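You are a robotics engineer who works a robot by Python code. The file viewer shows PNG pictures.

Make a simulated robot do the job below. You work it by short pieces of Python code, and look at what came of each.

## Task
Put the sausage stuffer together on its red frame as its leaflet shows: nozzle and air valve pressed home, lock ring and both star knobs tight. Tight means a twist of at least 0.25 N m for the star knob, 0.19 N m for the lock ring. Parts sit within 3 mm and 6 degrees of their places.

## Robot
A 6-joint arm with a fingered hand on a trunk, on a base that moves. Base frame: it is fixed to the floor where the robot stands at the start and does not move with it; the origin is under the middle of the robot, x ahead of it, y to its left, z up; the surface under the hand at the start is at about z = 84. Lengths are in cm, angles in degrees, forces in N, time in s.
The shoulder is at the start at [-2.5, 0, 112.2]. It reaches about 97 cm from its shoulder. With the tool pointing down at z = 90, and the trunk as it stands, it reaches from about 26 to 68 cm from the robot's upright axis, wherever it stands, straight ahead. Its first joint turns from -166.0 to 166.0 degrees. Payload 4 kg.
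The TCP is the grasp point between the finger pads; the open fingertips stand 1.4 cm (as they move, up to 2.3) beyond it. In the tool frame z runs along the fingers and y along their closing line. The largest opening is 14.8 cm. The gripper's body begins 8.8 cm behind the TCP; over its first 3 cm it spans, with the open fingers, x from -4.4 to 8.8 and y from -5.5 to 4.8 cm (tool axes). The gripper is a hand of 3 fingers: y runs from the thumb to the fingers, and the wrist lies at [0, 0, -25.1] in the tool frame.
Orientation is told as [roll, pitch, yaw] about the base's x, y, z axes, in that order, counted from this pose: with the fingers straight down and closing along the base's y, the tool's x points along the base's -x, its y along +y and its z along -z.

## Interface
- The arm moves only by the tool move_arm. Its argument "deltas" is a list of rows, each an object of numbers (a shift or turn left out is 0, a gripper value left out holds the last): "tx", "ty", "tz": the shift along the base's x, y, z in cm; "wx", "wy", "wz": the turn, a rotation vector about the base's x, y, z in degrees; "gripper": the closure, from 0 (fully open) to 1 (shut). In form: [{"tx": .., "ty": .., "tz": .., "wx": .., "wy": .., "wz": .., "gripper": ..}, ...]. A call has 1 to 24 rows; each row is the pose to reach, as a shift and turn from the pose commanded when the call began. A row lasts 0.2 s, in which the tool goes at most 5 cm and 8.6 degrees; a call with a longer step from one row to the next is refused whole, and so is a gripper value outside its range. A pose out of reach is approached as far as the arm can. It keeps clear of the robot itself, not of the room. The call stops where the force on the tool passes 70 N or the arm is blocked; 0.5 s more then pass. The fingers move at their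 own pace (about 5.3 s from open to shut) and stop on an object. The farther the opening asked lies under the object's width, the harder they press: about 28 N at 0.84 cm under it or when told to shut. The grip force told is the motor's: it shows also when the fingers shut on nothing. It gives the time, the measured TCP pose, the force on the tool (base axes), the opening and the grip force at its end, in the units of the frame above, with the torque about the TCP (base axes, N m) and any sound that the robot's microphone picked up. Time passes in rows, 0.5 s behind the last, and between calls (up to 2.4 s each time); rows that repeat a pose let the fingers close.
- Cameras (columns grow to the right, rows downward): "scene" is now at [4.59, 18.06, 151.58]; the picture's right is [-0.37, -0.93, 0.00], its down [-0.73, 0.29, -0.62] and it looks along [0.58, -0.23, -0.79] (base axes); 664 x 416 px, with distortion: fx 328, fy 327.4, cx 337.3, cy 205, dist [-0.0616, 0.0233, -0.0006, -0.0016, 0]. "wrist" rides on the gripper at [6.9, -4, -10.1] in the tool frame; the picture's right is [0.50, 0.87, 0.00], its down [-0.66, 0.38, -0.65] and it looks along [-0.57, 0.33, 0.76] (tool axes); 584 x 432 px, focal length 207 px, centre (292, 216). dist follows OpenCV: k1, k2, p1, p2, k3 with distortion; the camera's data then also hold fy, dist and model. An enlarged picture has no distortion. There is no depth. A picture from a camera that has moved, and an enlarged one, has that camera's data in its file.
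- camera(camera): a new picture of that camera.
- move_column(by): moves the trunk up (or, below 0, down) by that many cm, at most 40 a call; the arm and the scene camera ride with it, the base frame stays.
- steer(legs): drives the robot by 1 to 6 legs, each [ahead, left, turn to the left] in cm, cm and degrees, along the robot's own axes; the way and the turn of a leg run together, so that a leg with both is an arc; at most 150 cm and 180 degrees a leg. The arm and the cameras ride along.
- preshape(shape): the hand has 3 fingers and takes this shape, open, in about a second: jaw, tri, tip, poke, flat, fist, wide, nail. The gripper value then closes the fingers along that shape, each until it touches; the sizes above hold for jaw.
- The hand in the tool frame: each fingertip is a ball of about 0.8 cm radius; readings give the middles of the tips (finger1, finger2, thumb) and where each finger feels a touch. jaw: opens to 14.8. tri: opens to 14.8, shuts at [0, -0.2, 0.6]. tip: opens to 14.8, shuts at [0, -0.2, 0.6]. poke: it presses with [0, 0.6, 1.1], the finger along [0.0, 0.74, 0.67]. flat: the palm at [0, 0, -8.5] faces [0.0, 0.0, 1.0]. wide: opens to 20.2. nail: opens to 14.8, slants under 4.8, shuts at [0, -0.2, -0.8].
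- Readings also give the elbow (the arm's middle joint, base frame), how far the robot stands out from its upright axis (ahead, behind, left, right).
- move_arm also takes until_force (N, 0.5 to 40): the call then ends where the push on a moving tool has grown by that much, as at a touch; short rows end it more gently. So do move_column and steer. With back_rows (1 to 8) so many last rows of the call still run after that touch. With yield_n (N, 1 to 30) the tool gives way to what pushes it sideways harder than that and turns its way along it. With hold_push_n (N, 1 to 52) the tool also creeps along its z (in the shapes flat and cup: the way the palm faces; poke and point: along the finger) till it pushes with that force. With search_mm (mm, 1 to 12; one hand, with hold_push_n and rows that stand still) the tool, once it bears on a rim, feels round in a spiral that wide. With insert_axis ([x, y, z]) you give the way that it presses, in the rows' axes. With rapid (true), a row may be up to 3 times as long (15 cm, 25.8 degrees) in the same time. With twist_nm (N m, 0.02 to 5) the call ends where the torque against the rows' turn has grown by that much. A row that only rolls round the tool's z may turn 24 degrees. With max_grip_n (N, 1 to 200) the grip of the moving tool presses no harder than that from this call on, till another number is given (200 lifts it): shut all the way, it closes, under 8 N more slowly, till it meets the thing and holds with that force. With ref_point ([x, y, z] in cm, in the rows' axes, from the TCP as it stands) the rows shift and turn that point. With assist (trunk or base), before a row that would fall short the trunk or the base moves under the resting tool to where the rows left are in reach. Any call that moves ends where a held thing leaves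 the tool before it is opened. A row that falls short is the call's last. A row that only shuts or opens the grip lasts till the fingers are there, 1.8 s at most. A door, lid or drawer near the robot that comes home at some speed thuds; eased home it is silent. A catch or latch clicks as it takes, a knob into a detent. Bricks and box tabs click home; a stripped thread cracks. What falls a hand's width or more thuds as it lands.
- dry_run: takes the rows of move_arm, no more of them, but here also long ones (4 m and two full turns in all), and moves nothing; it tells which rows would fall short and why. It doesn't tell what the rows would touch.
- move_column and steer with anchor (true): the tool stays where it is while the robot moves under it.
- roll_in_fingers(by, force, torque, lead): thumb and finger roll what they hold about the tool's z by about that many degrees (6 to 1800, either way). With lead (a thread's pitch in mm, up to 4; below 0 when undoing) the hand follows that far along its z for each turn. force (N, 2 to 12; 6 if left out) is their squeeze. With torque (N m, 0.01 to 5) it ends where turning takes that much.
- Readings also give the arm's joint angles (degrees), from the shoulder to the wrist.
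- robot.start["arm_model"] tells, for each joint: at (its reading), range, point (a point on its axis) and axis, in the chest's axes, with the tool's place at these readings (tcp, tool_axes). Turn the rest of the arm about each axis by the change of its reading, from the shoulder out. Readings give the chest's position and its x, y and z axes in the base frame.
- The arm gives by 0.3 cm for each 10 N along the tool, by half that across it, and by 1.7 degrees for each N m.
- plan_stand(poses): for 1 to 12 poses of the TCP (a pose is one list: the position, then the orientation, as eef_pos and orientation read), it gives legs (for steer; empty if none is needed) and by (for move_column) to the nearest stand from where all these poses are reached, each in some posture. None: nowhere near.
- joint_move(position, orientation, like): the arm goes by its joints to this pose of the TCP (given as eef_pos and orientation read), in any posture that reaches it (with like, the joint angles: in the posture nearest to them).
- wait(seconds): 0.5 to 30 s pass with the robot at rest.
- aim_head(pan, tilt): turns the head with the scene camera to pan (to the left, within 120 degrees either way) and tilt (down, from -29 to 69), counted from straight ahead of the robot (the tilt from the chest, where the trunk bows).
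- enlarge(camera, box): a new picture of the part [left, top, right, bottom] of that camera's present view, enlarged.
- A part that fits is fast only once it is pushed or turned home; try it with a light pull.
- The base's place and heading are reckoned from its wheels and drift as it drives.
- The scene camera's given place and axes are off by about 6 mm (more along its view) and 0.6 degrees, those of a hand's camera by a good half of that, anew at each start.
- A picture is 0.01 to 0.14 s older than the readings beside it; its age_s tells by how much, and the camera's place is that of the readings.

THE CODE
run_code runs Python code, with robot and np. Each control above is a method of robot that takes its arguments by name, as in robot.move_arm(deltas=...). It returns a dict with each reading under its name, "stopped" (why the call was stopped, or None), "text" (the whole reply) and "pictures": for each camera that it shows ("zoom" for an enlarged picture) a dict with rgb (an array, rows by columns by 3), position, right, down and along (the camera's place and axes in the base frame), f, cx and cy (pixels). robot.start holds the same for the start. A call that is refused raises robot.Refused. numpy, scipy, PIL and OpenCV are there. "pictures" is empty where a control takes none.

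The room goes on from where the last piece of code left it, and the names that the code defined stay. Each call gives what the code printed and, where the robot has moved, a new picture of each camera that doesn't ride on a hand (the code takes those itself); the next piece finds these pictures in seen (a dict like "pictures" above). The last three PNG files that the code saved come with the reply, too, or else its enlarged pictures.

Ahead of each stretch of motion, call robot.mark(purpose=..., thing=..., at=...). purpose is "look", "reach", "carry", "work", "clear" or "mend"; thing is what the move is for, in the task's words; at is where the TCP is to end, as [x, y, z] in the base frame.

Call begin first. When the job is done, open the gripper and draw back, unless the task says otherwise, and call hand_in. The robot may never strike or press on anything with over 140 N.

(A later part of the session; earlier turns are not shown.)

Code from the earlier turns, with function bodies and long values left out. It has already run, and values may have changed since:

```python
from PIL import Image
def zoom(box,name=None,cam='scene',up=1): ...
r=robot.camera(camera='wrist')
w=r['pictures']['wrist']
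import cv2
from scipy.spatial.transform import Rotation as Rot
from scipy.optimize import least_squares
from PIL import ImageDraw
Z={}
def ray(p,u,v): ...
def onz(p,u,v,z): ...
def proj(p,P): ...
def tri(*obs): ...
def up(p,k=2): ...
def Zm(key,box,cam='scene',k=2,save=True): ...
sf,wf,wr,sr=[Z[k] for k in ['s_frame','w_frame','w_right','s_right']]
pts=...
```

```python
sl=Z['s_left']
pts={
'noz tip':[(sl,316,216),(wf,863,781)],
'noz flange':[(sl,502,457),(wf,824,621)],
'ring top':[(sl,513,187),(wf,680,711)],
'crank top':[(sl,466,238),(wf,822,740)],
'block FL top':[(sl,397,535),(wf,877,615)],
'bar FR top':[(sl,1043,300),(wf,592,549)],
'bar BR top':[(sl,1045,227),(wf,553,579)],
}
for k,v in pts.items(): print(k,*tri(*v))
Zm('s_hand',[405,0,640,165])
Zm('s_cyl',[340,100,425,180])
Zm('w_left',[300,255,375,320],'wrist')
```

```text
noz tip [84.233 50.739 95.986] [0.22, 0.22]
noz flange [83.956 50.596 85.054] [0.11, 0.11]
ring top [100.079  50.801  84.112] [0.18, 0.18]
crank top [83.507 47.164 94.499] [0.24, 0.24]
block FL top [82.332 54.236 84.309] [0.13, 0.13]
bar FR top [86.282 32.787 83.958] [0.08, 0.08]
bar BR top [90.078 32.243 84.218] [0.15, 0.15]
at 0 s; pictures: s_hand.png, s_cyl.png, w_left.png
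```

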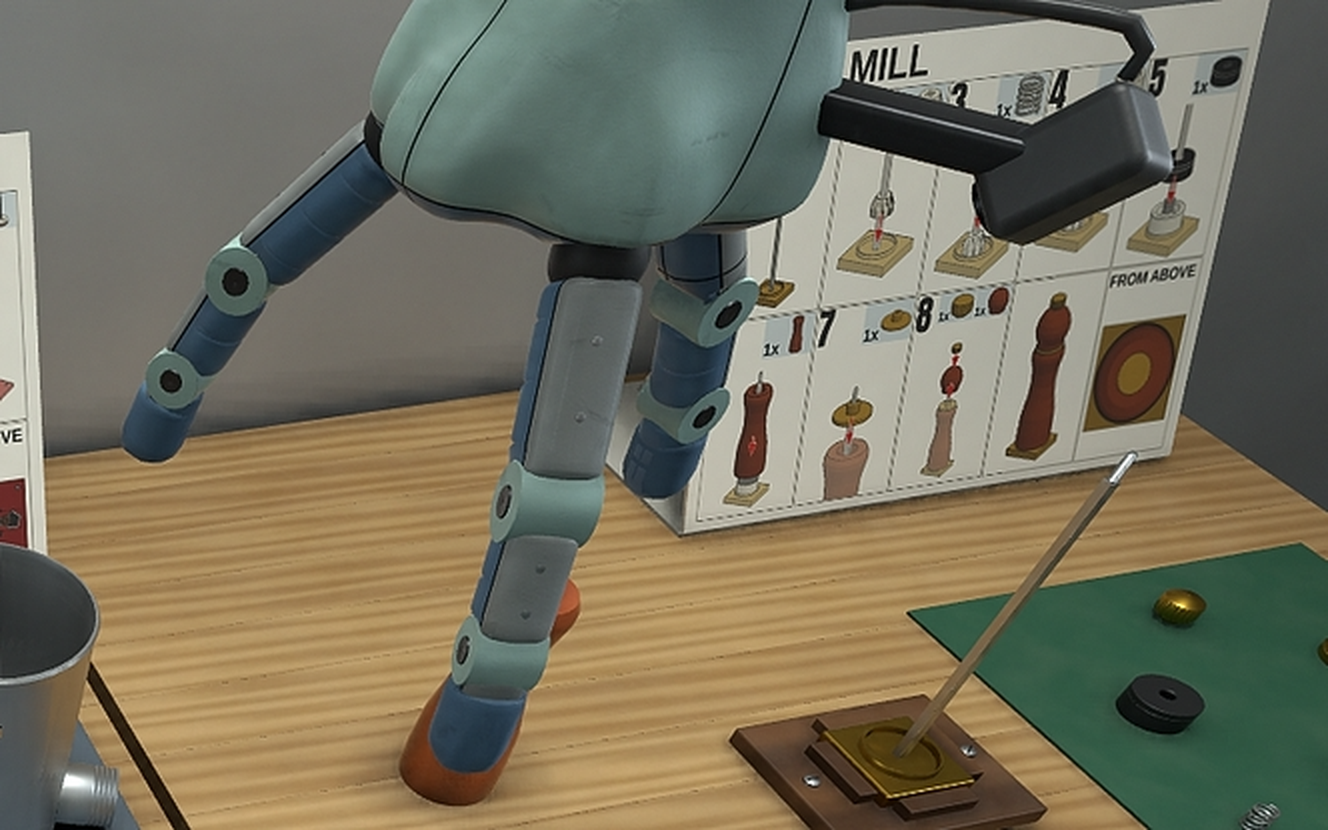

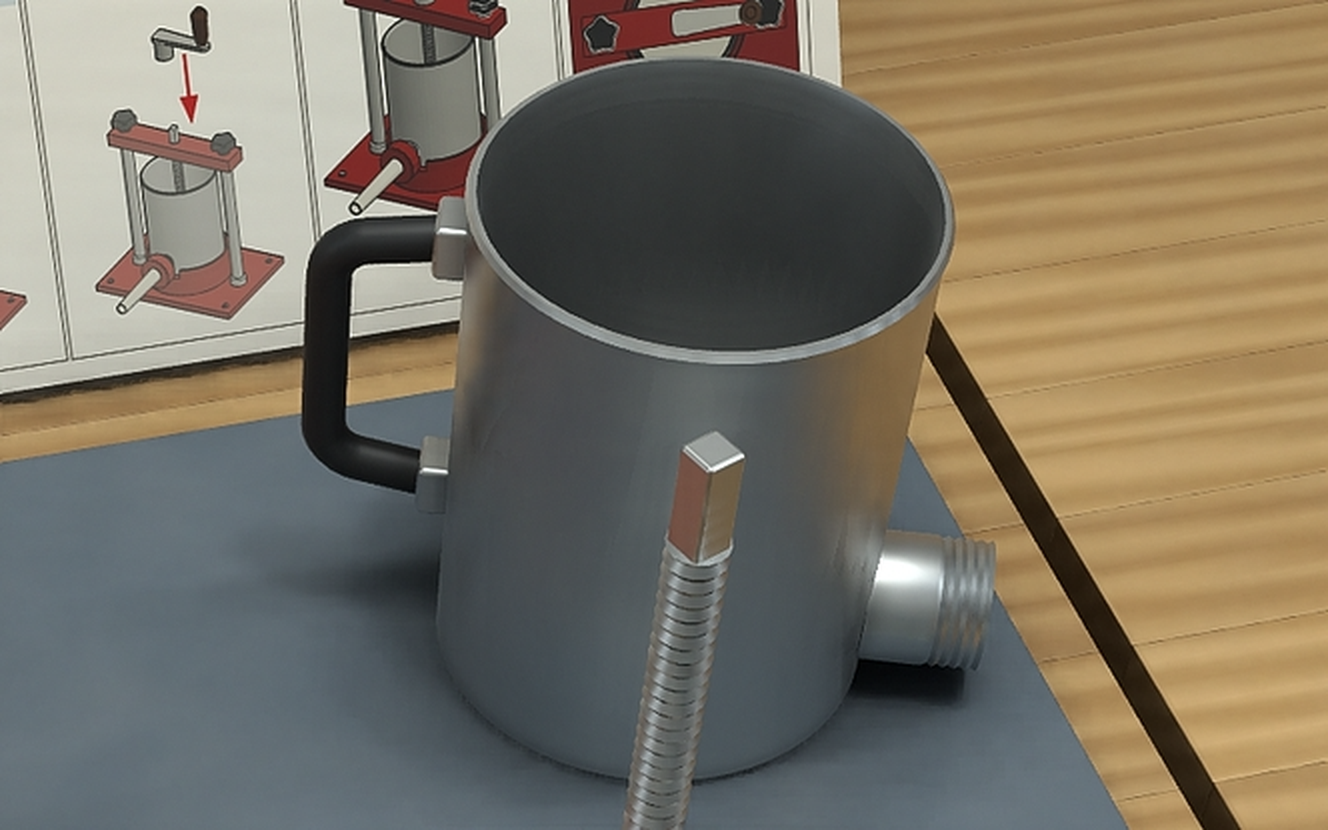

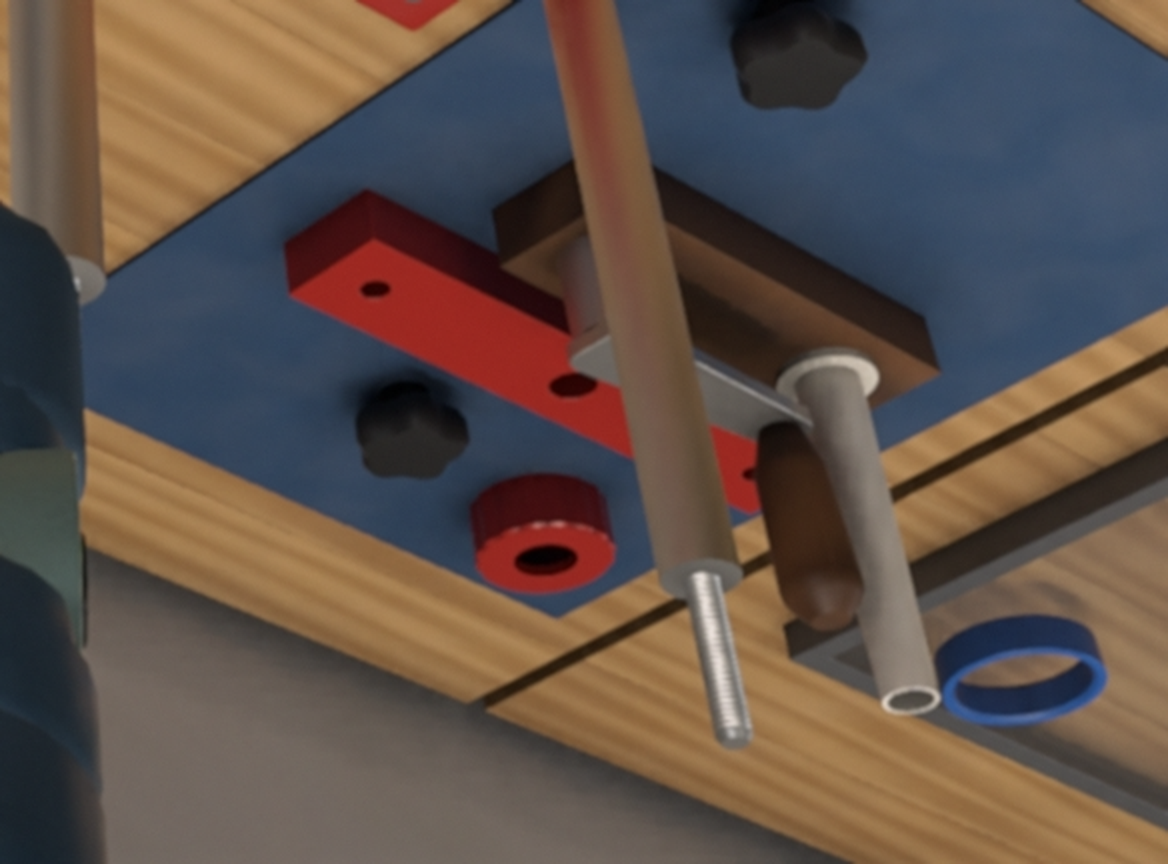

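```python
AM=robot.start['arm_model']
R0=np.array([[-1,0,0],[0,1,0],[0,0,-1]],float)
def o2R(o): return Rot.from_euler('xyz',o,degrees=True).as_matrix()@R0
def R2o(R): return Rot.from_matrix(R@R0.T).as_euler('xyz',degrees=True)
def rot(ax,deg):
    ax=np.array(ax,float); return Rot.from_rotvec(ax/np.linalg.norm(ax)*np.radians(deg)).as_matrix()
for name,poses in {
 'cyl':[[67.5,-17,96,0,0,0],[67,17,125,0,0,-60],[67,17,99,0,0,-60]],
 'cyl low':[[67.5,-17,96,0,0,0],[67,17,105,0,0,-60]],
 'ring':[[100,51,84,0,0,0]],
 'ring tilt20':[[100,51,84,0,-20,0]],
 'ring tilt30':[[100,51,84,0,-30,0]],
 'noz':[[84,50.7,92,0,0,0]],
 'knob2':[[95.8,41.4,84,0,0,0]],
 'knob2+post':[[95.8,41.4,84,0,0,0],[68.3,26.5,113,0,0,0],[65.7,7.7,113,0,0,0]],
 'piston':[[49.5,-11.5,103,0,0,0],[67,17,125,0,0,0],[48.7,-27,84,0,0,0]],
 'horiz':[[44,20,89,0,-90,-8],[58,18,89,0,-90,-8]],
}.items():
    r=robot.plan_stand(poses=poses); print(name,r['text'] if r else r)
Zm('s_body',[360,290,664,416])
Zm('w_body',[300,0,540,100],'wrist')
s0=Z['s0']
for uv in [(47,333),(469,241),(104,132),(660,201)]: print(onz(s0,*uv,82.6))
```

```text
cyl legs: [[22.5, 7.5, 0.0]]
by: 0.0
cyl low legs: [[22.5, 7.5, 0.0]]
by: 0.0
ring legs: [[52.5, 30.0, 0.0], [0.0, 0.0, 15.0]]
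by: -20.0
ring tilt20 legs: [[45.0, 30.0, 0.0]]
by: -20.0
ring tilt30 legs: [[45.0, 22.5, 0.0]]
by: -20.0
noz legs: [[30.0, 37.5, 0.0]]
by: 0.0
knob2 legs: [[45.0, 30.0, 0.0]]
by: -20.0
knob2+post legs: [[45.0, 15.0, 0.0]]
by: -20.0
piston legs: [[22.5, 15.0, 0.0]]
by: 0.0
horiz legs: []
by: 0.0
[45.817 67.242 82.6  ]
[ 32.281 -28.384  82.6  ]
[113.099  58.781  82.6  ]
[ 22.463 -87.422  82.6  ]
at 0 s; pictures: scene, s_body.png, w_body.png
```

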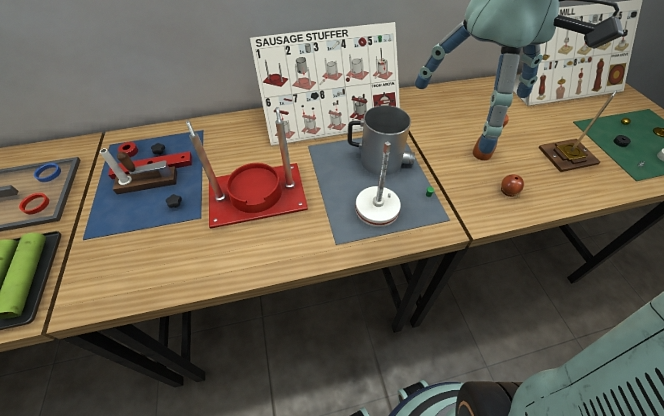

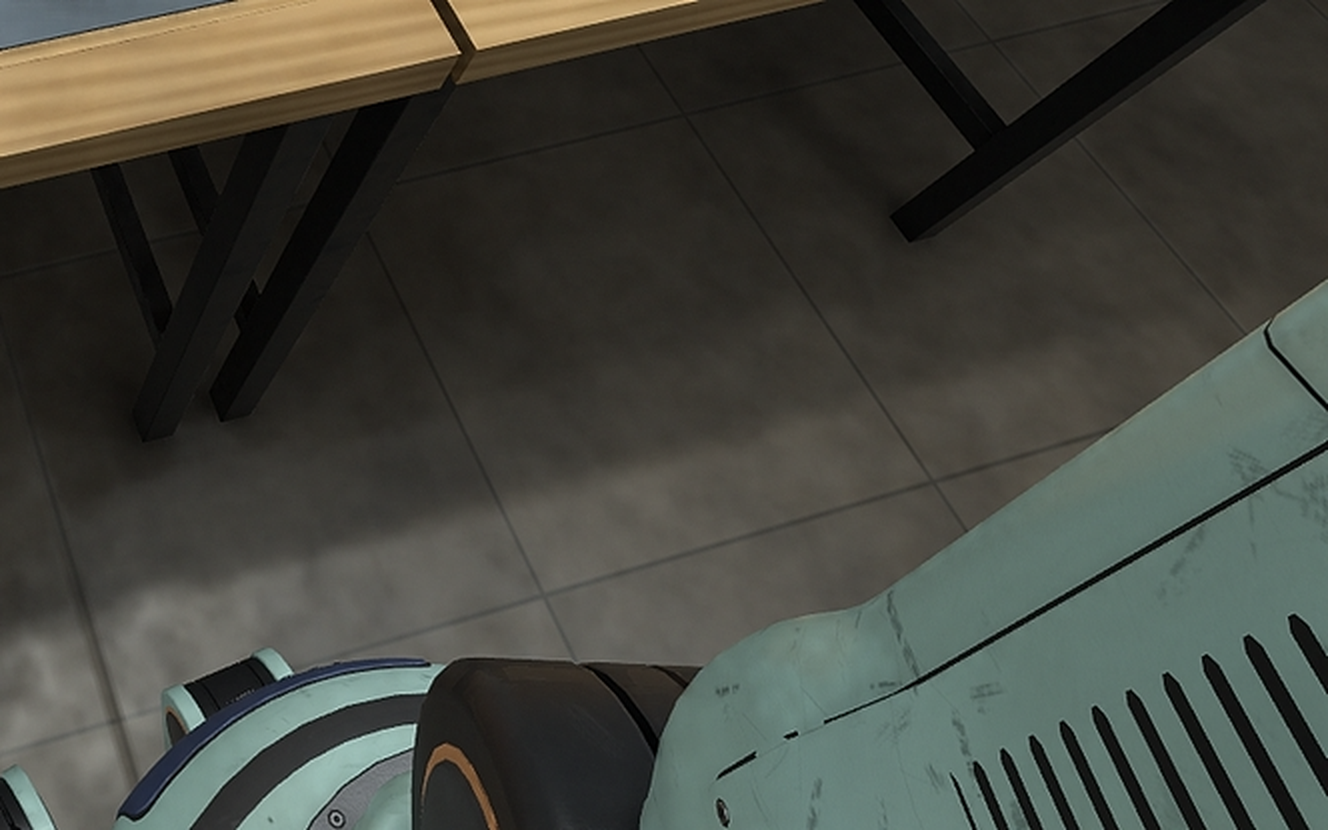

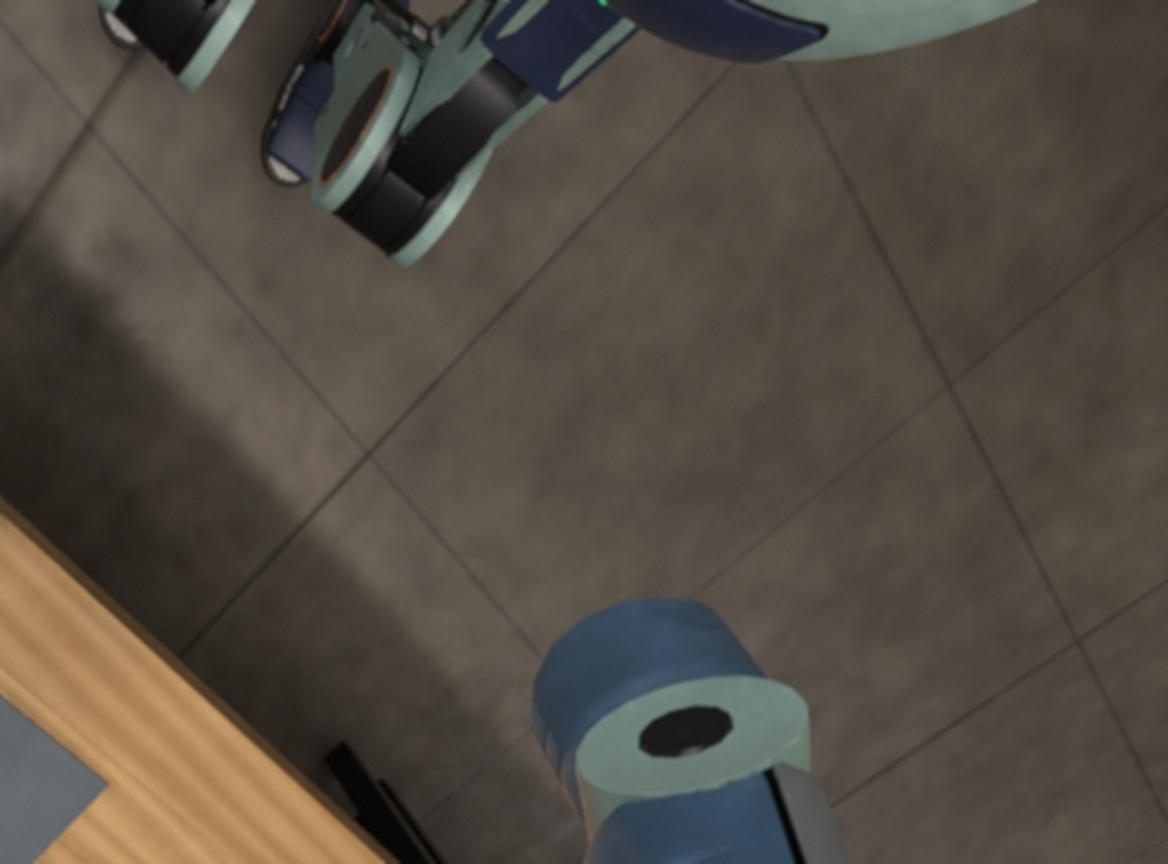

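```python
sb,wb=Z['s_body'],Z['w_body']
X,e=tri((sb,125,812),(wb,826,32)); print('bumper end',X,e)
for uv in [(125,812),(200,722),(300,675),(428,660)]: print(onz(sb,*uv,X[2]))
for uv in [(826,32),(740,62),(640,25),(1030,3)]: print('w',onz(wb,*uv,X[2]))
print('knee',tri((sb,12,768),(wb,315,200)))
for uv in [(143,440),(222,420),(910,241)]: print('leg foot',onz(sb,*uv,0))
for uv in [(180,386),(203,381)]: print('leg foot',onz(s0,*uv,0))
J=[0,1,3,4,5,6]
def fk_chest(q,links=False):
    R=np.eye(3);t=np.zeros(3);pts=[]
    for i in J:
        a=np.array(AM['axis'][i]);p=np.array(AM['point'][i])
        pts.append(R@p+t)
        Ri=rot(a,q[i]-AM['at'][i]); ti=p-Ri@p
        t=R@ti+t; R=R@Ri
    P=R@np.array(AM['tcp'])+t; Rt=R@np.array(AM['tool_axes']).T
    return (P,Rt,pts) if links else (P,Rt)
S=robot.start
def chest(s): return np.array(s['chest position']),np.array(s['chest axes']).T
cp,cR=chest(S)
P,Rt,pts=fk_chest(S['joint angles'],True); print(cR@P+cp, cR@Rt, [cR@p+cp for p in pts])
for q in [[0,0,0,90,0,0,0],[0,0,0,2,0,0,0],[0,0,0,147,0,0,0]]:
    P,Rt,pts=fk_chest(q,True); print(q,P,Rt,pts)
```

```text
bumper end [ 5.854  7.503 85.042] [0.44, 0.44]
[ 6.222  7.737 85.042]
[ 7.873  3.324 85.042]
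[ 7.81  -1.537 85.042]
[ 6.244 -6.988 85.042]
w [ 5.474  7.285 85.042]
w [ 7.516  5.315 85.042]
w [ 8.747  1.287 85.042]
w [ 1.38  12.884 85.042]
knee (array([12.429,  6.27 , 36.248]), [0.42, 0.42])
leg foot [ 37.529 -22.869   0.   ]
leg foot [ 36.21  -31.876   0.   ]
leg foot [  24.104 -118.163    0.   ]
leg foot [50.4   70.334  0.   ]
leg foot [48.89  61.007  0.   ]
[ 31.643 -13.835 126.744] [[-1.     0.001  0.002]
 [ 0.001  1.    -0.   ]
 [-0.002 -0.    -1.   ]] [array([-4.877, -0.03 , 95.668]), array([ -2.608,  -0.03 , 112.264]), array([  0.257,   1.058, 149.772]), array([ 10.476,  -3.625, 153.002]), array([ 31.606, -13.832, 151.806]), array([ 31.617, -13.833, 144.811])]
[0, 0, 0, 90, 0, 0, 0] [66.42  -0.002 41.249] [[ 0.  0.  1.]
 [ 1. -0. -0.]
 [-0.  1.  0.]] [array([  3.  ,   0.  , -16.75]), array([3., 0., 0.]), array([ 6.804,  0.003, 37.44 ]), array([17.863,  0.003, 41.243]), array([41.359, -0.005, 41.242]), array([48.353, -0.003, 41.242])]
[0, 0, 0, 2, 0, 0, 0] [ 5.078 -0.004 97.154] [[-0.    -0.999  0.035]
 [ 1.    -0.    -0.   ]
 [ 0.     0.035  0.999]] [array([  3.  ,   0.  , -16.75]), array([3., 0., 0.]), array([ 6.804,  0.003, 37.44 ]), array([ 3.389,  0.003, 48.626]), array([ 4.21 , -0.006, 72.107]), array([ 4.454, -0.004, 79.098])]
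[0, 0, 0, 147, 0, 0, 0] [ 42.467  -0.003 -10.484] [[ 0.     0.839  0.545]
 [ 1.    -0.    -0.   ]
 [-0.     0.545 -0.839]] [array([  3.  ,   0.  , -16.75]), array([3., 0., 0.]), array([ 6.804,  0.003, 37.44 ]), array([16.016,  0.003, 30.236]), array([28.812, -0.005, 10.531]), array([32.622, -0.003,  4.664])]
at 0 s; pictures: none, as the robot has not moved
```

```python
from scipy.ndimage import map_coordinates, gaussian_filter
def basis(n):
    n=np.array(n,float);n/=np.linalg.norm(n)
    a=np.cross(n,[0,1,0.]) if abs(n[1])<0.9 else np.cross(n,[1.,0,0]); a/=np.linalg.norm(a)
    return a,np.cross(n,a),n
def circ(c,r,n=(0,0,1),N=72):
    a,b,_=basis(n);t=np.linspace(0,2*np.pi,N,endpoint=False)
    return np.array(c)+r*(np.outer(np.cos(t),a)+np.outer(np.sin(t),b))
def overlay(p,items,name,crop=None):
    im=Image.fromarray(p['rgb']).copy();d=ImageDraw.Draw(im)
    cols=['lime','cyan','yellow','magenta','orange','white']
    for i,P in enumerate(items):
        for u,v in proj(p,P): d.ellipse([u-1.3,v-1.3,u+1.3,v+1.3],fill=cols[i%6])
    if crop: im=im.crop(crop)
    im.save(name); return im
def ell_edge(p,seed,w=5,pol=0,N=120,keep=0.75,ch=None):
    "refine an ellipse from seed points; pol=+1: brighter outside"
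    g=p['rgb'].astype(float)
    g=g.mean(2) if ch is None else g@np.array(ch,float)
    g=gaussian_filter(g,1.2)
    e=cv2.fitEllipse(np.array(seed,np.float32))
    for it in range(3):
        (cx,cy),(A,B),an=e;t=np.linspace(0,2*np.pi,N,endpoint=False);an=np.radians(an)
        Rm=np.array([[np.cos(an),-np.sin(an)],[np.sin(an),np.cos(an)]])
        P=np.c_[A/2*np.cos(t),B/2*np.sin(t)]@Rm.T+[cx,cy]
        n=np.c_[np.cos(t)/A,np.sin(t)/B]@Rm.T;n/=np.linalg.norm(n,axis=1)[:,None]
        ww=w if it==0 else max(2.5,w/2)
        s=np.arange(-ww,ww+.01,.25)
        X=P[:,None,:]+s[None,:,None]*n[:,None,:]
        v=map_coordinates(g,[X[...,1],X[...,0]],order=3,mode='nearest');dv=np.gradient(v,axis=1)
        dv=np.abs(dv) if pol==0 else dv*pol
        k=dv.argmax(1);m=dv.max(1);E=X[np.arange(N),k]
        ok=(m>=np.quantile(m,1-keep))&(k>0)&(k<len(s)-1)
        E=E[ok];e=cv2.fitEllipse(E.astype(np.float32))
    return E+0.5
def circ_res(p,E,c,r,n=(0,0,1)):
    n=np.array(n,float)
    x=(E[:,0]-p['cx'])/p['f'];y=(E[:,1]-p['cy'])/p['f']
    d=np.outer(x,p['right'])+np.outer(y,p['down'])+p['along'];o=p['position']
    X=o+d*((np.array(c)-o)@n/(d@n))[:,None]
    return np.linalg.norm(X-c,axis=1)-r
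def fitcirc(obs,c0,r0,z=None,r=None,n=(0,0,1)):
    def f(x):
        res=[circ_res(p,E,x[:3],x[3],n) for p,E in obs]
        if z is not None: res.append([100*(x[2]-z)])
        if r is not None: res.append([100*(x[3]-r)])
        return np.concatenate(res)
    s=least_squares(f,[*c0,r0]); s=least_squares(f,s.x,loss='soft_l1',f_scale=0.03)
    return s.x,float(np.median(np.abs(s.fun)))
E1=ell_edge(Z['s_cyl'],[(477,195),(945,212),(735,349),(690,61),(540,292),(870,315),(860,105),(540,100)],pol=1,keep=0.7)
E2=ell_edge(wr,[(217,700),(300,641),(400,668),(470,755),(380,826),(260,788)],pol=1,w=7)
x,e=fitcirc([(Z['s_cyl'],E1),(wr,E2)],[67,-17,98],6);print('cyl rim inner',x,e); cyl=x
E3=ell_edge(sr,[(528,597),(650,507),(772,607),(650,697),(560,665),(745,545)],pol=-1)
E4=ell_edge(wr,[(579,437),(690,336),(804,450),(700,548),(610,510),(770,365)],pol=-1)
x,e=fitcirc([(sr,E3),(wr,E4)],[50,-11,85],6);print('piston top',x,e); pis=x
E5=np.array([(700,397),(600,432),(537,525),(575,592),(645,620),(755,598),(838,500),(800,425)],float)
E6=np.array([(470,395),(560,419),(640,400),(697,330),(620,247),(520,258)],float)
print('cup rim inner',fitcirc([(sf,E5),(wf,E6)],[67,17,87],6))
E7=np.array([(705,421),(620,446),(560,495),(550,530),(800,450),(828,485)],float)
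E8=np.array([(455,330),(490,380),(560,400),(640,378),(686,320)],float)
print('cup floor',fitcirc([(sf,E7),(wf,E8)],[67,17,85],6))
c=cyl[:3]; 
items=[circ(c,cyl[3]),circ([c[0],c[1],82.4],6.1)]
az=np.radians(-122); dv=np.array([np.cos(az),np.sin(az),0])
items.append(circ(np.array([c[0],c[1],85.0])+dv*9.3,1.75,dv))
items.append(np.array([np.array([c[0],c[1],z])-dv*9.4 for z in np.arange(88,97,.3)]))
overlay(Z['s_cyl'],items,'a.png');overlay(wr,items,'b.png',crop=(150,400,650,864))
```

```text
cyl rim inner [ 66.483 -21.177  97.436   6.133] 0.07628261394464797
piston top [ 49.646 -11.381  85.504   5.73 ] 0.05343996889934122
cup rim inner (array([66.69 , 16.961, 87.932,  6.535]), 0.10203961625107416)
cup floor (array([66.799, 17.142, 86.715,  6.13 ]), 0.0333466299648153)
at 0 s; pictures: a.png, b.png
```

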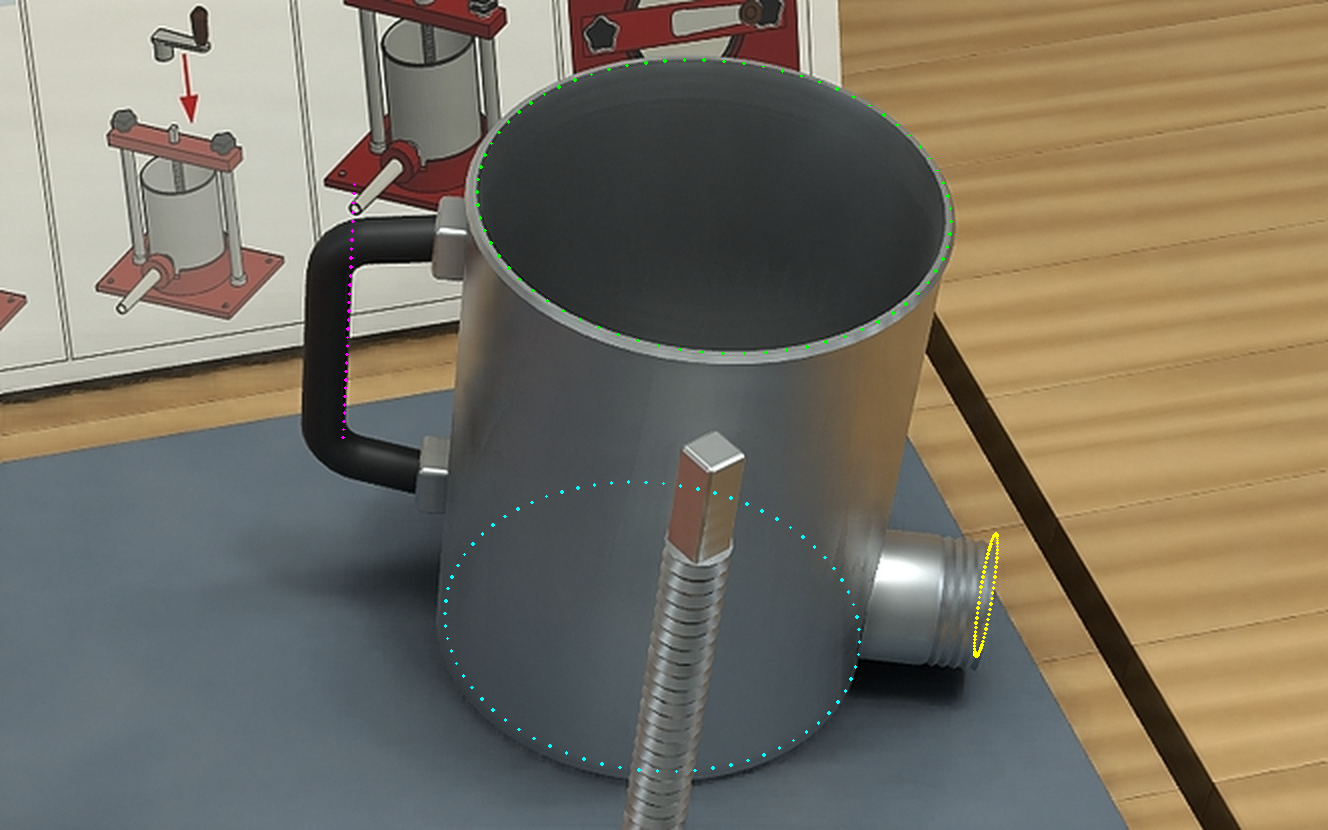

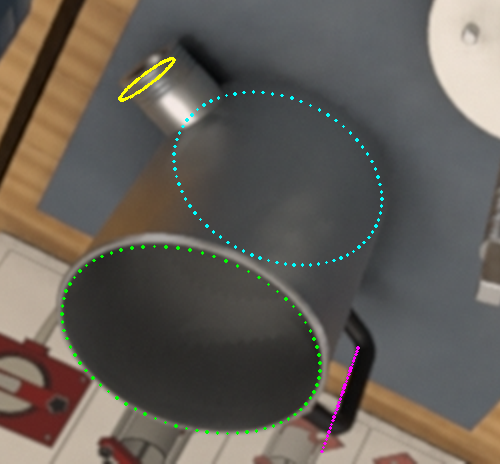

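```python
def pose(s): return np.array(s['eef_pos'],float),o2R(s['orientation'])
P0,Rt0=pose(S)
def cam_in_tool(p,s):
    P,R=pose(s);q=dict(p);q['position']=R.T@(p['position']-P)
    for k in ['right','down','along']: q[k]=R.T@p[k]
    return q
wt=cam_in_tool(up(Z['w0']),S);print({k:wt[k] for k in ['position','right','down','along']})
for uv in [(261,300),(232,418)]:
    o,d=ray(wt,*uv);print(o+d*(0.88-o[0])/d[0])
sh=cam_in_tool(Z['s_hand'],S)
print(tri((wt,261,300),(sh,705,416)),tri((wt,232,418),(sh,729,313)))
for uv in [(171,382),(234,281),(375,150),(152,432)]:
    o,d=ray(sh,*uv);n=np.array([0.5,0.866,0]);off=0.88 if uv[0] in(171,234) else 0
    X=o+d*(off-o@n)/(d@n);print('f2',X@np.array([-.866,.5,0]),X[2])
Zm('w_palm',[190,330,390,432],'wrist')
```

```text
{'position': array([  6.887,  -3.918, -10.12 ]), 'right': array([0.5  , 0.866, 0.   ]), 'down': array([-0.656,  0.379, -0.653]), 'along': array([-0.565,  0.327,  0.757])}
[ 0.88  -7.71  -2.349]
[ 0.88  -6.546 -5.288]
(array([-0.606, -8.544, -0.636]), [0.13, 0.13]) (array([-0.651, -7.227, -4.012]), [0.03, 0.03])
f2 8.791512890444077 -1.2238361566251221
f2 7.689158572169774 -4.457301732711212
f2 5.317148462575153 -8.06584538100406
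f2 9.38455061408966 0.9664140445149485
at 0 s; pictures: w_palm.png
```

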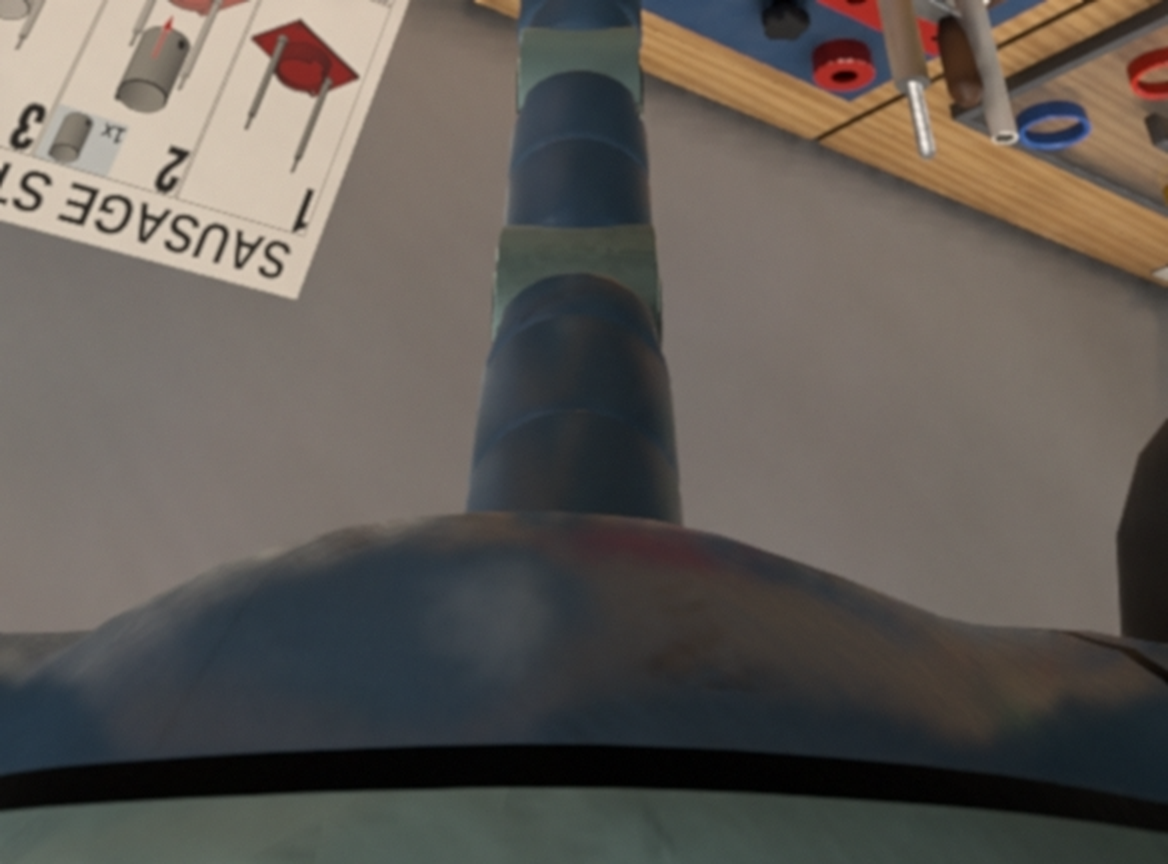

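```python
from scipy.spatial.transform import Slerp
STAND=0
META={k:dict(stand=0,S=S,cam='wrist' if k.startswith('w') else 'scene') for k in Z}
def Zm(key,box,cam='scene',k=2,save=True):
    z=up(robot.enlarge(camera=cam,box=[int(round(b)) for b in box])['pictures']['zoom'],k)
    Z[key]=z;META[key]=dict(stand=STAND,S=S,cam=cam)
    if save: Image.fromarray(z['rgb']).save(key+'.png')
    return z
def Full(key,cam='wrist',k=2,save=True):
    z=up(robot.camera(camera=cam)['pictures'][cam],k)
    Z[key]=z;META[key]=dict(stand=STAND,S=S,cam=cam)
    if save: Image.fromarray(z['rgb']).save(key+'.png')
    return z
SKIP=('chest axes','stands out','elbow','head pan','trunk travel','shape','chest position')
def upd(r,show=True):
    global S
    if 'eef_pos' in r: S={k:v for k,v in r.items() if k!='pictures'}
    if show: print(' | '.join(l for l in r['text'].split('\n') if not l.startswith(SKIP)))
    return r
def mkrows(wps,v=4.5,w=8.0,smooth=2.0,grip=None,start=None,hold=0):
    P,R=start or pose(S)
    Ps=[P]+[np.array(a,float) for a,b in wps];Rs=[R]
    for a,b in wps: Rs.append(Rs[-1] if b is None else b)
    T=[0]
    for i in range(1,len(Ps)):
        T.append(T[-1]+max(np.linalg.norm(Ps[i]-Ps[i-1])/v,np.degrees(Rot.from_matrix(Rs[i]@Rs[i-1].T).magnitude())/w,1e-3))
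    sl_=Slerp(T,Rot.from_matrix(np.array(Rs)));Ps=np.array(Ps)
    tot=T[-1]+smooth;n=max(1,int(np.ceil(tot)));rows=[]
    for k in range(1,n+1):
        ts=np.clip(tot*k/n-np.linspace(0,smooth,15),0,T[-1])
        p=np.array([np.interp(ts,T,Ps[:,j]).mean() for j in range(3)])
        rv=np.degrees((sl_(ts).mean()*Rot.from_matrix(R).inv()).as_rotvec());d=p-P
        row=dict(tx=d[0],ty=d[1],tz=d[2],wx=rv[0],wy=rv[1],wz=rv[2]);row={a:round(float(b),4) for a,b in row.items()}
        if grip is not None: row['gripper']=float(grip)
        rows.append(row)
    return rows+[dict(rows[-1]) for _ in range(hold)]
def rebase(rows,r0):
    R0_=Rot.from_rotvec(np.radians([r0['wx'],r0['wy'],r0['wz']]));out=[]
    for r in rows:
        q=dict(r)
        for k in ('tx','ty','tz'): q[k]=r[k]-r0[k]
        q['wx'],q['wy'],q['wz']=[float(a) for a in np.degrees((Rot.from_rotvec(np.radians([r['wx'],r['wy'],r['wz']]))*R0_.inv()).as_rotvec())]
        out.append(q)
    return out
def go(wps,v=4.5,w=8.0,smooth=2.0,grip=None,hold=0,show=True,start=None,**kw):
    rows=mkrows(wps,v,w,smooth,grip,hold=hold,start=start)
    while rows:
        m=len(rows) if len(rows)<=24 else int(np.ceil(len(rows)/np.ceil(len(rows)/24)))
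        part,rest=rows[:m],rows[m:]
        r=upd(robot.move_arm(deltas=part,**kw),False)
        if r['stopped'] or not rest:
            upd(r,show or bool(r['stopped']));return r
        rows=rebase(rest,part[-1])
def gw(width): return float(np.clip(1-width/14.8,0,1))
def Rdown(yaw): return o2R([0,0,yaw])
robot.mark(purpose='reach',thing='cylinder',at=[66.5,-21.2,96])
r=upd(robot.steer(legs=[[17.5,9,-8]]));STAND=1
print(r['text'])
Full('wA0')
```

```text
t: 1.9 | eef_pos: [47.42, -10.29, 126.63] | orientation: [0.0, 0.0, -8.3] | contact_force: [1.0, 0.0, 1.0] | ft_torque: [-0.02, 0.02, 0.01] | grip_width: 14.81 | finger_force: 0.1 | fingertips: [[7.07, 4.1, 0.58], [-7.06, 4.15, 0.61], [0.0, -8.2, 0.59]] | joint angles: [25.8, -9.6, 0.0, 95.5, 3.4, 87.1, -115.7] | robot x, y, heading: [17.87, 7.95, -8.1]
t: 1.9
eef_pos: [47.42, -10.29, 126.63]
orientation: [0.0, 0.0, -8.3]
contact_force: [1.0, 0.0, 1.0]
ft_torque: [-0.02, 0.02, 0.01]
grip_width: 14.81
finger_force: 0.1
shape: jaw
fingertips: [[7.07, 4.1, 0.58], [-7.06, 4.15, 0.61], [0.0, -8.2, 0.59]]
joint angles: [25.8, -9.6, 0.0, 95.5, 3.4, 87.1, -115.7]
elbow: [18.53, 8.76, 149.82]
trunk travel left (down, up): [-27.2, 4.5]
robot x, y, heading: [17.87, 7.95, -8.1]
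stands out: [40.0, 28.0, 35.5, 26.0]
chest position: [12.54, 8.66, 112.7]
chest axes: [[0.9806, -0.1412, -0.136], [0.1424, 0.9898, -0.0003], [0.1346, -0.019, 0.9907]]
head pan, tilt: [-21.8, 51.7]
at 2 s; pictures: scene, wA0.png
```

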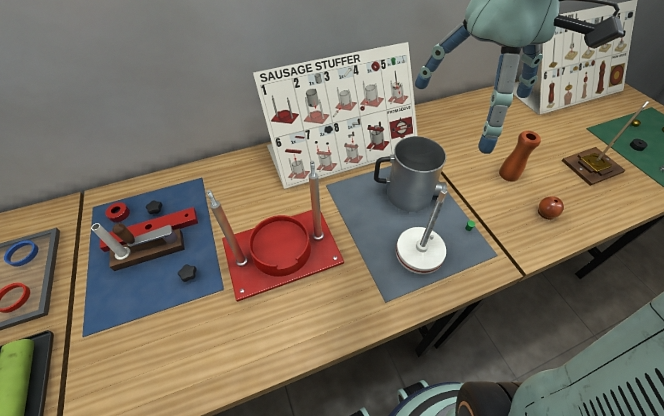

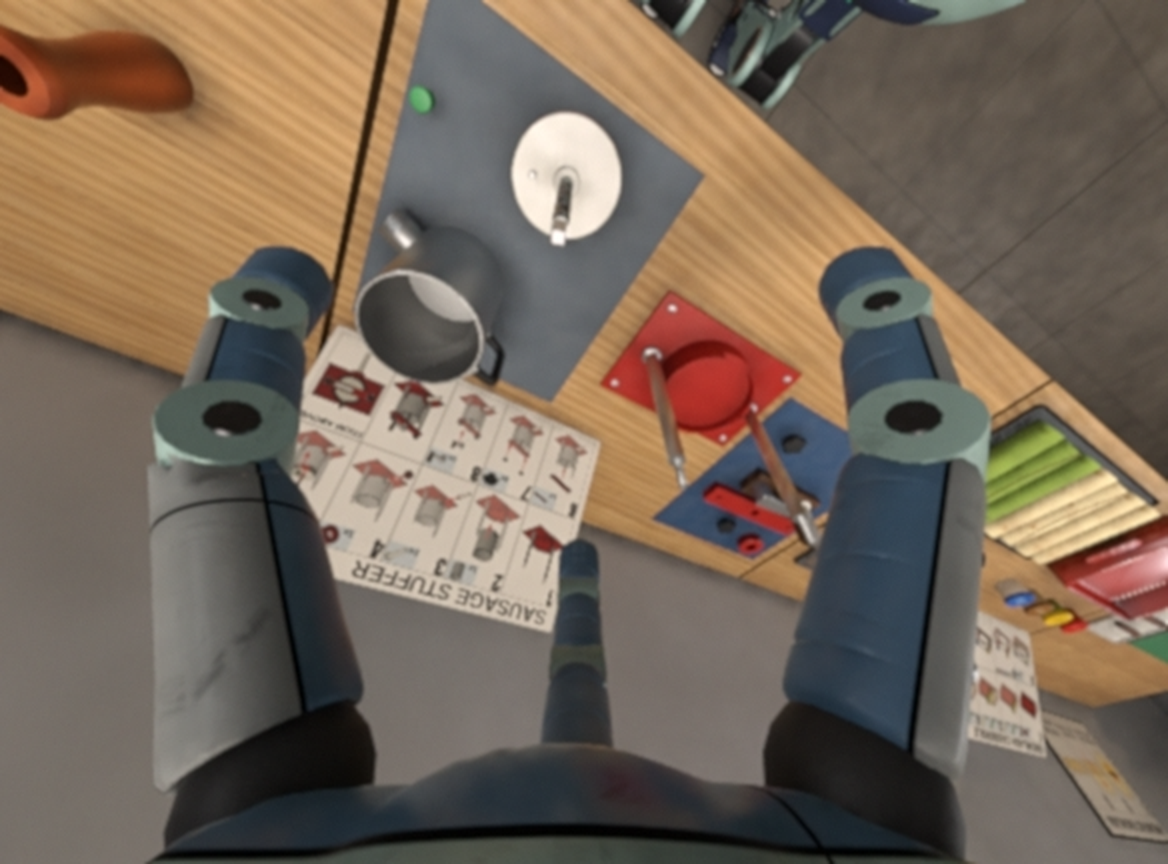

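```python
Zm('sA_right',[320,130,500,305],save=False)
Zm('wA_right',[165,30,365,210],'wrist',save=False)
Zm('sA_left',[80,172,225,290],save=False)
Zm('sA_leaf',[245,35,425,195],save=False)
Zm('wA_leaf',[150,155,310,320],'wrist',save=False)
Zm('sA_cyl',[365,130,465,215],save=False)
Zm('wA_cyl',[170,100,260,200],'wrist',save=False)
Zm('sA_frame',[190,152,350,305])
Zm('wA_frame',[285,140,420,285],'wrist')
Image.fromarray(Z['sA_right']['rgb']).save('sA_right.png')
```

```text
at 2 s; pictures: sA_frame.png, wA_frame.png, sA_right.png
```

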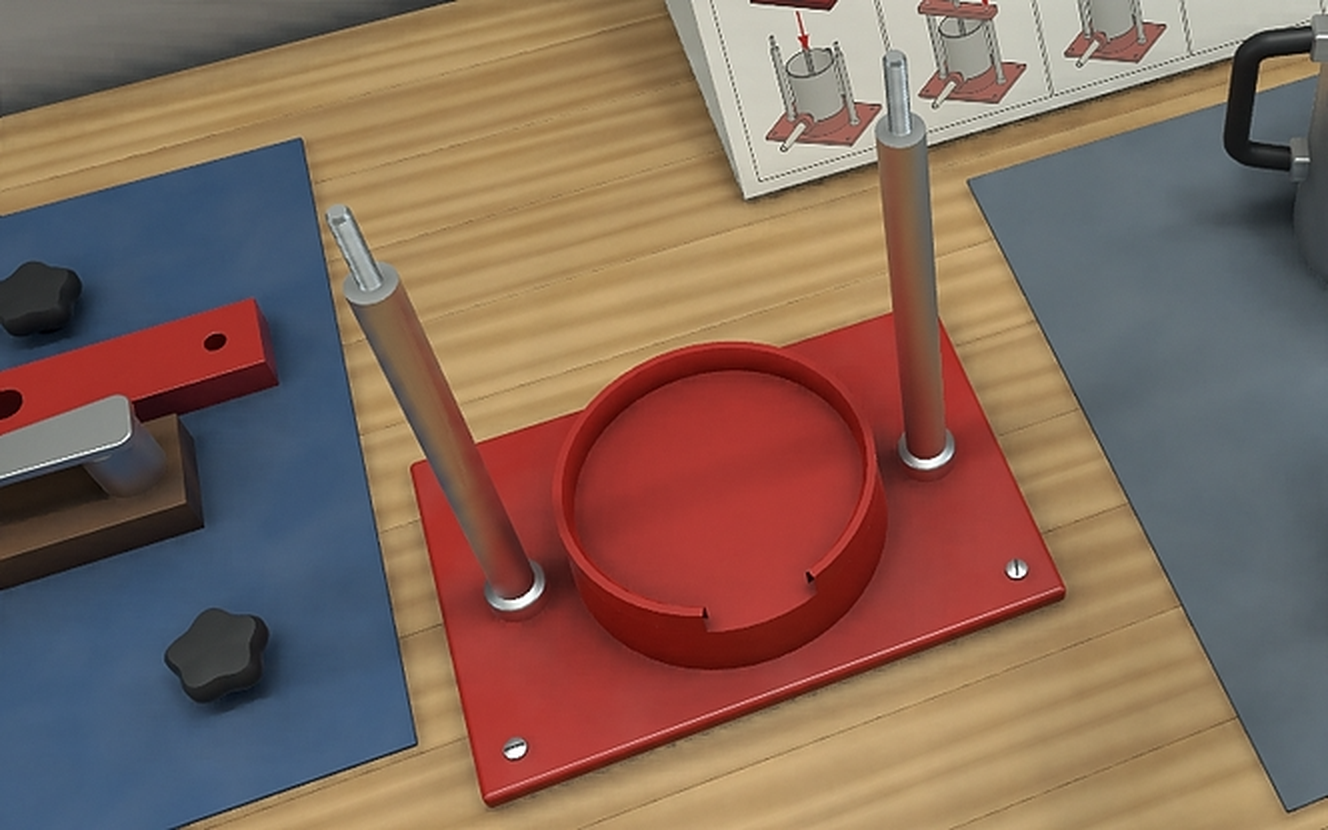

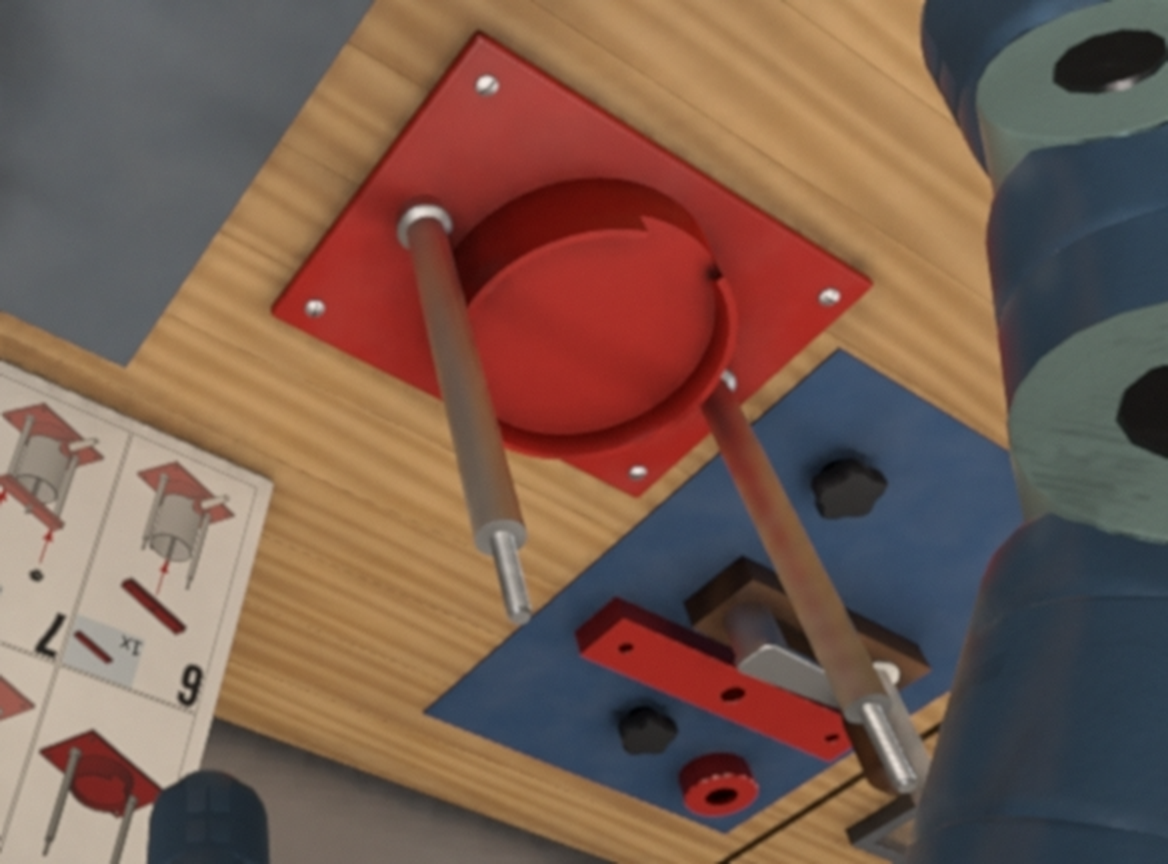

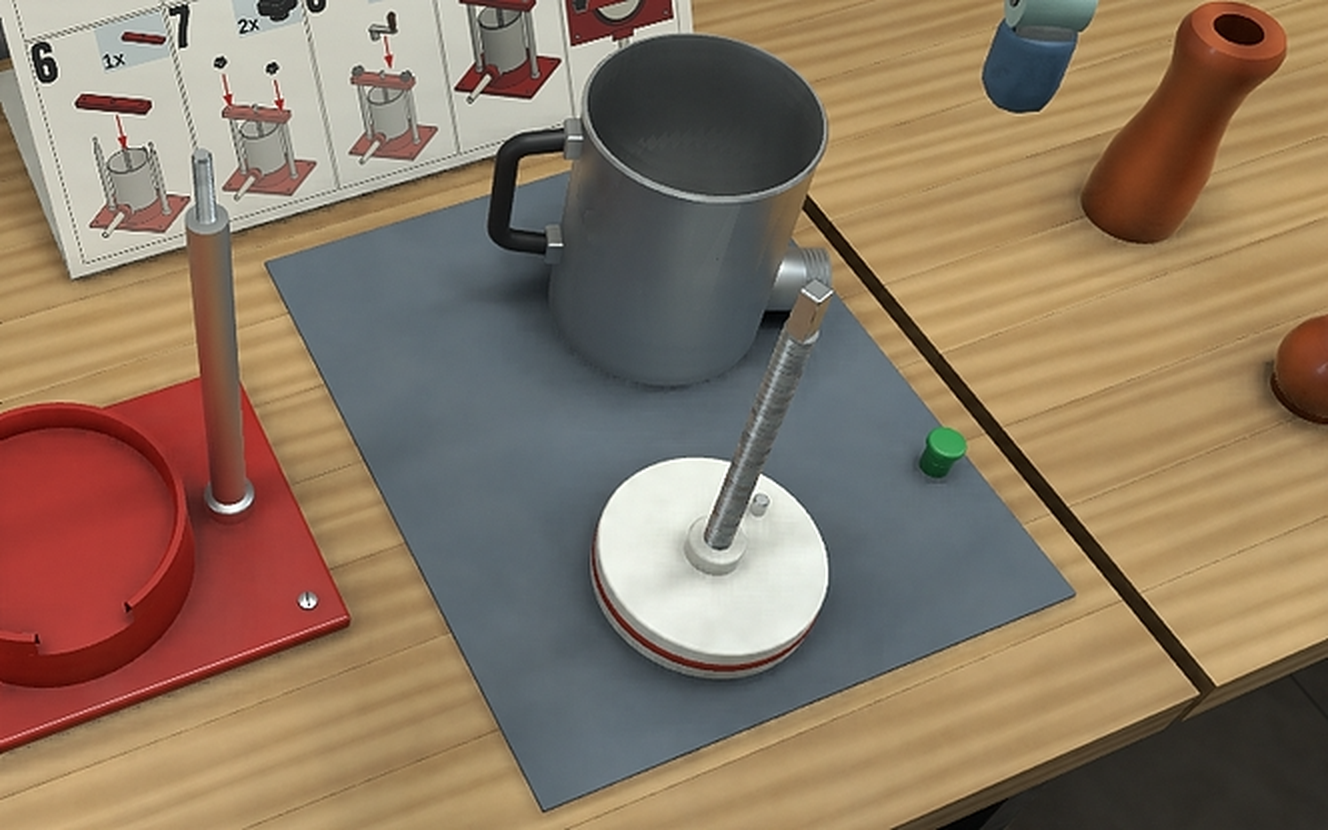

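```python
for k in ['wA_right','sA_left','wA_cyl']: Image.fromarray(Z[k]['rgb']).save(k+'.png')
```

```text
at 2 s; pictures: wA_right.png, sA_left.png, wA_cyl.png
```

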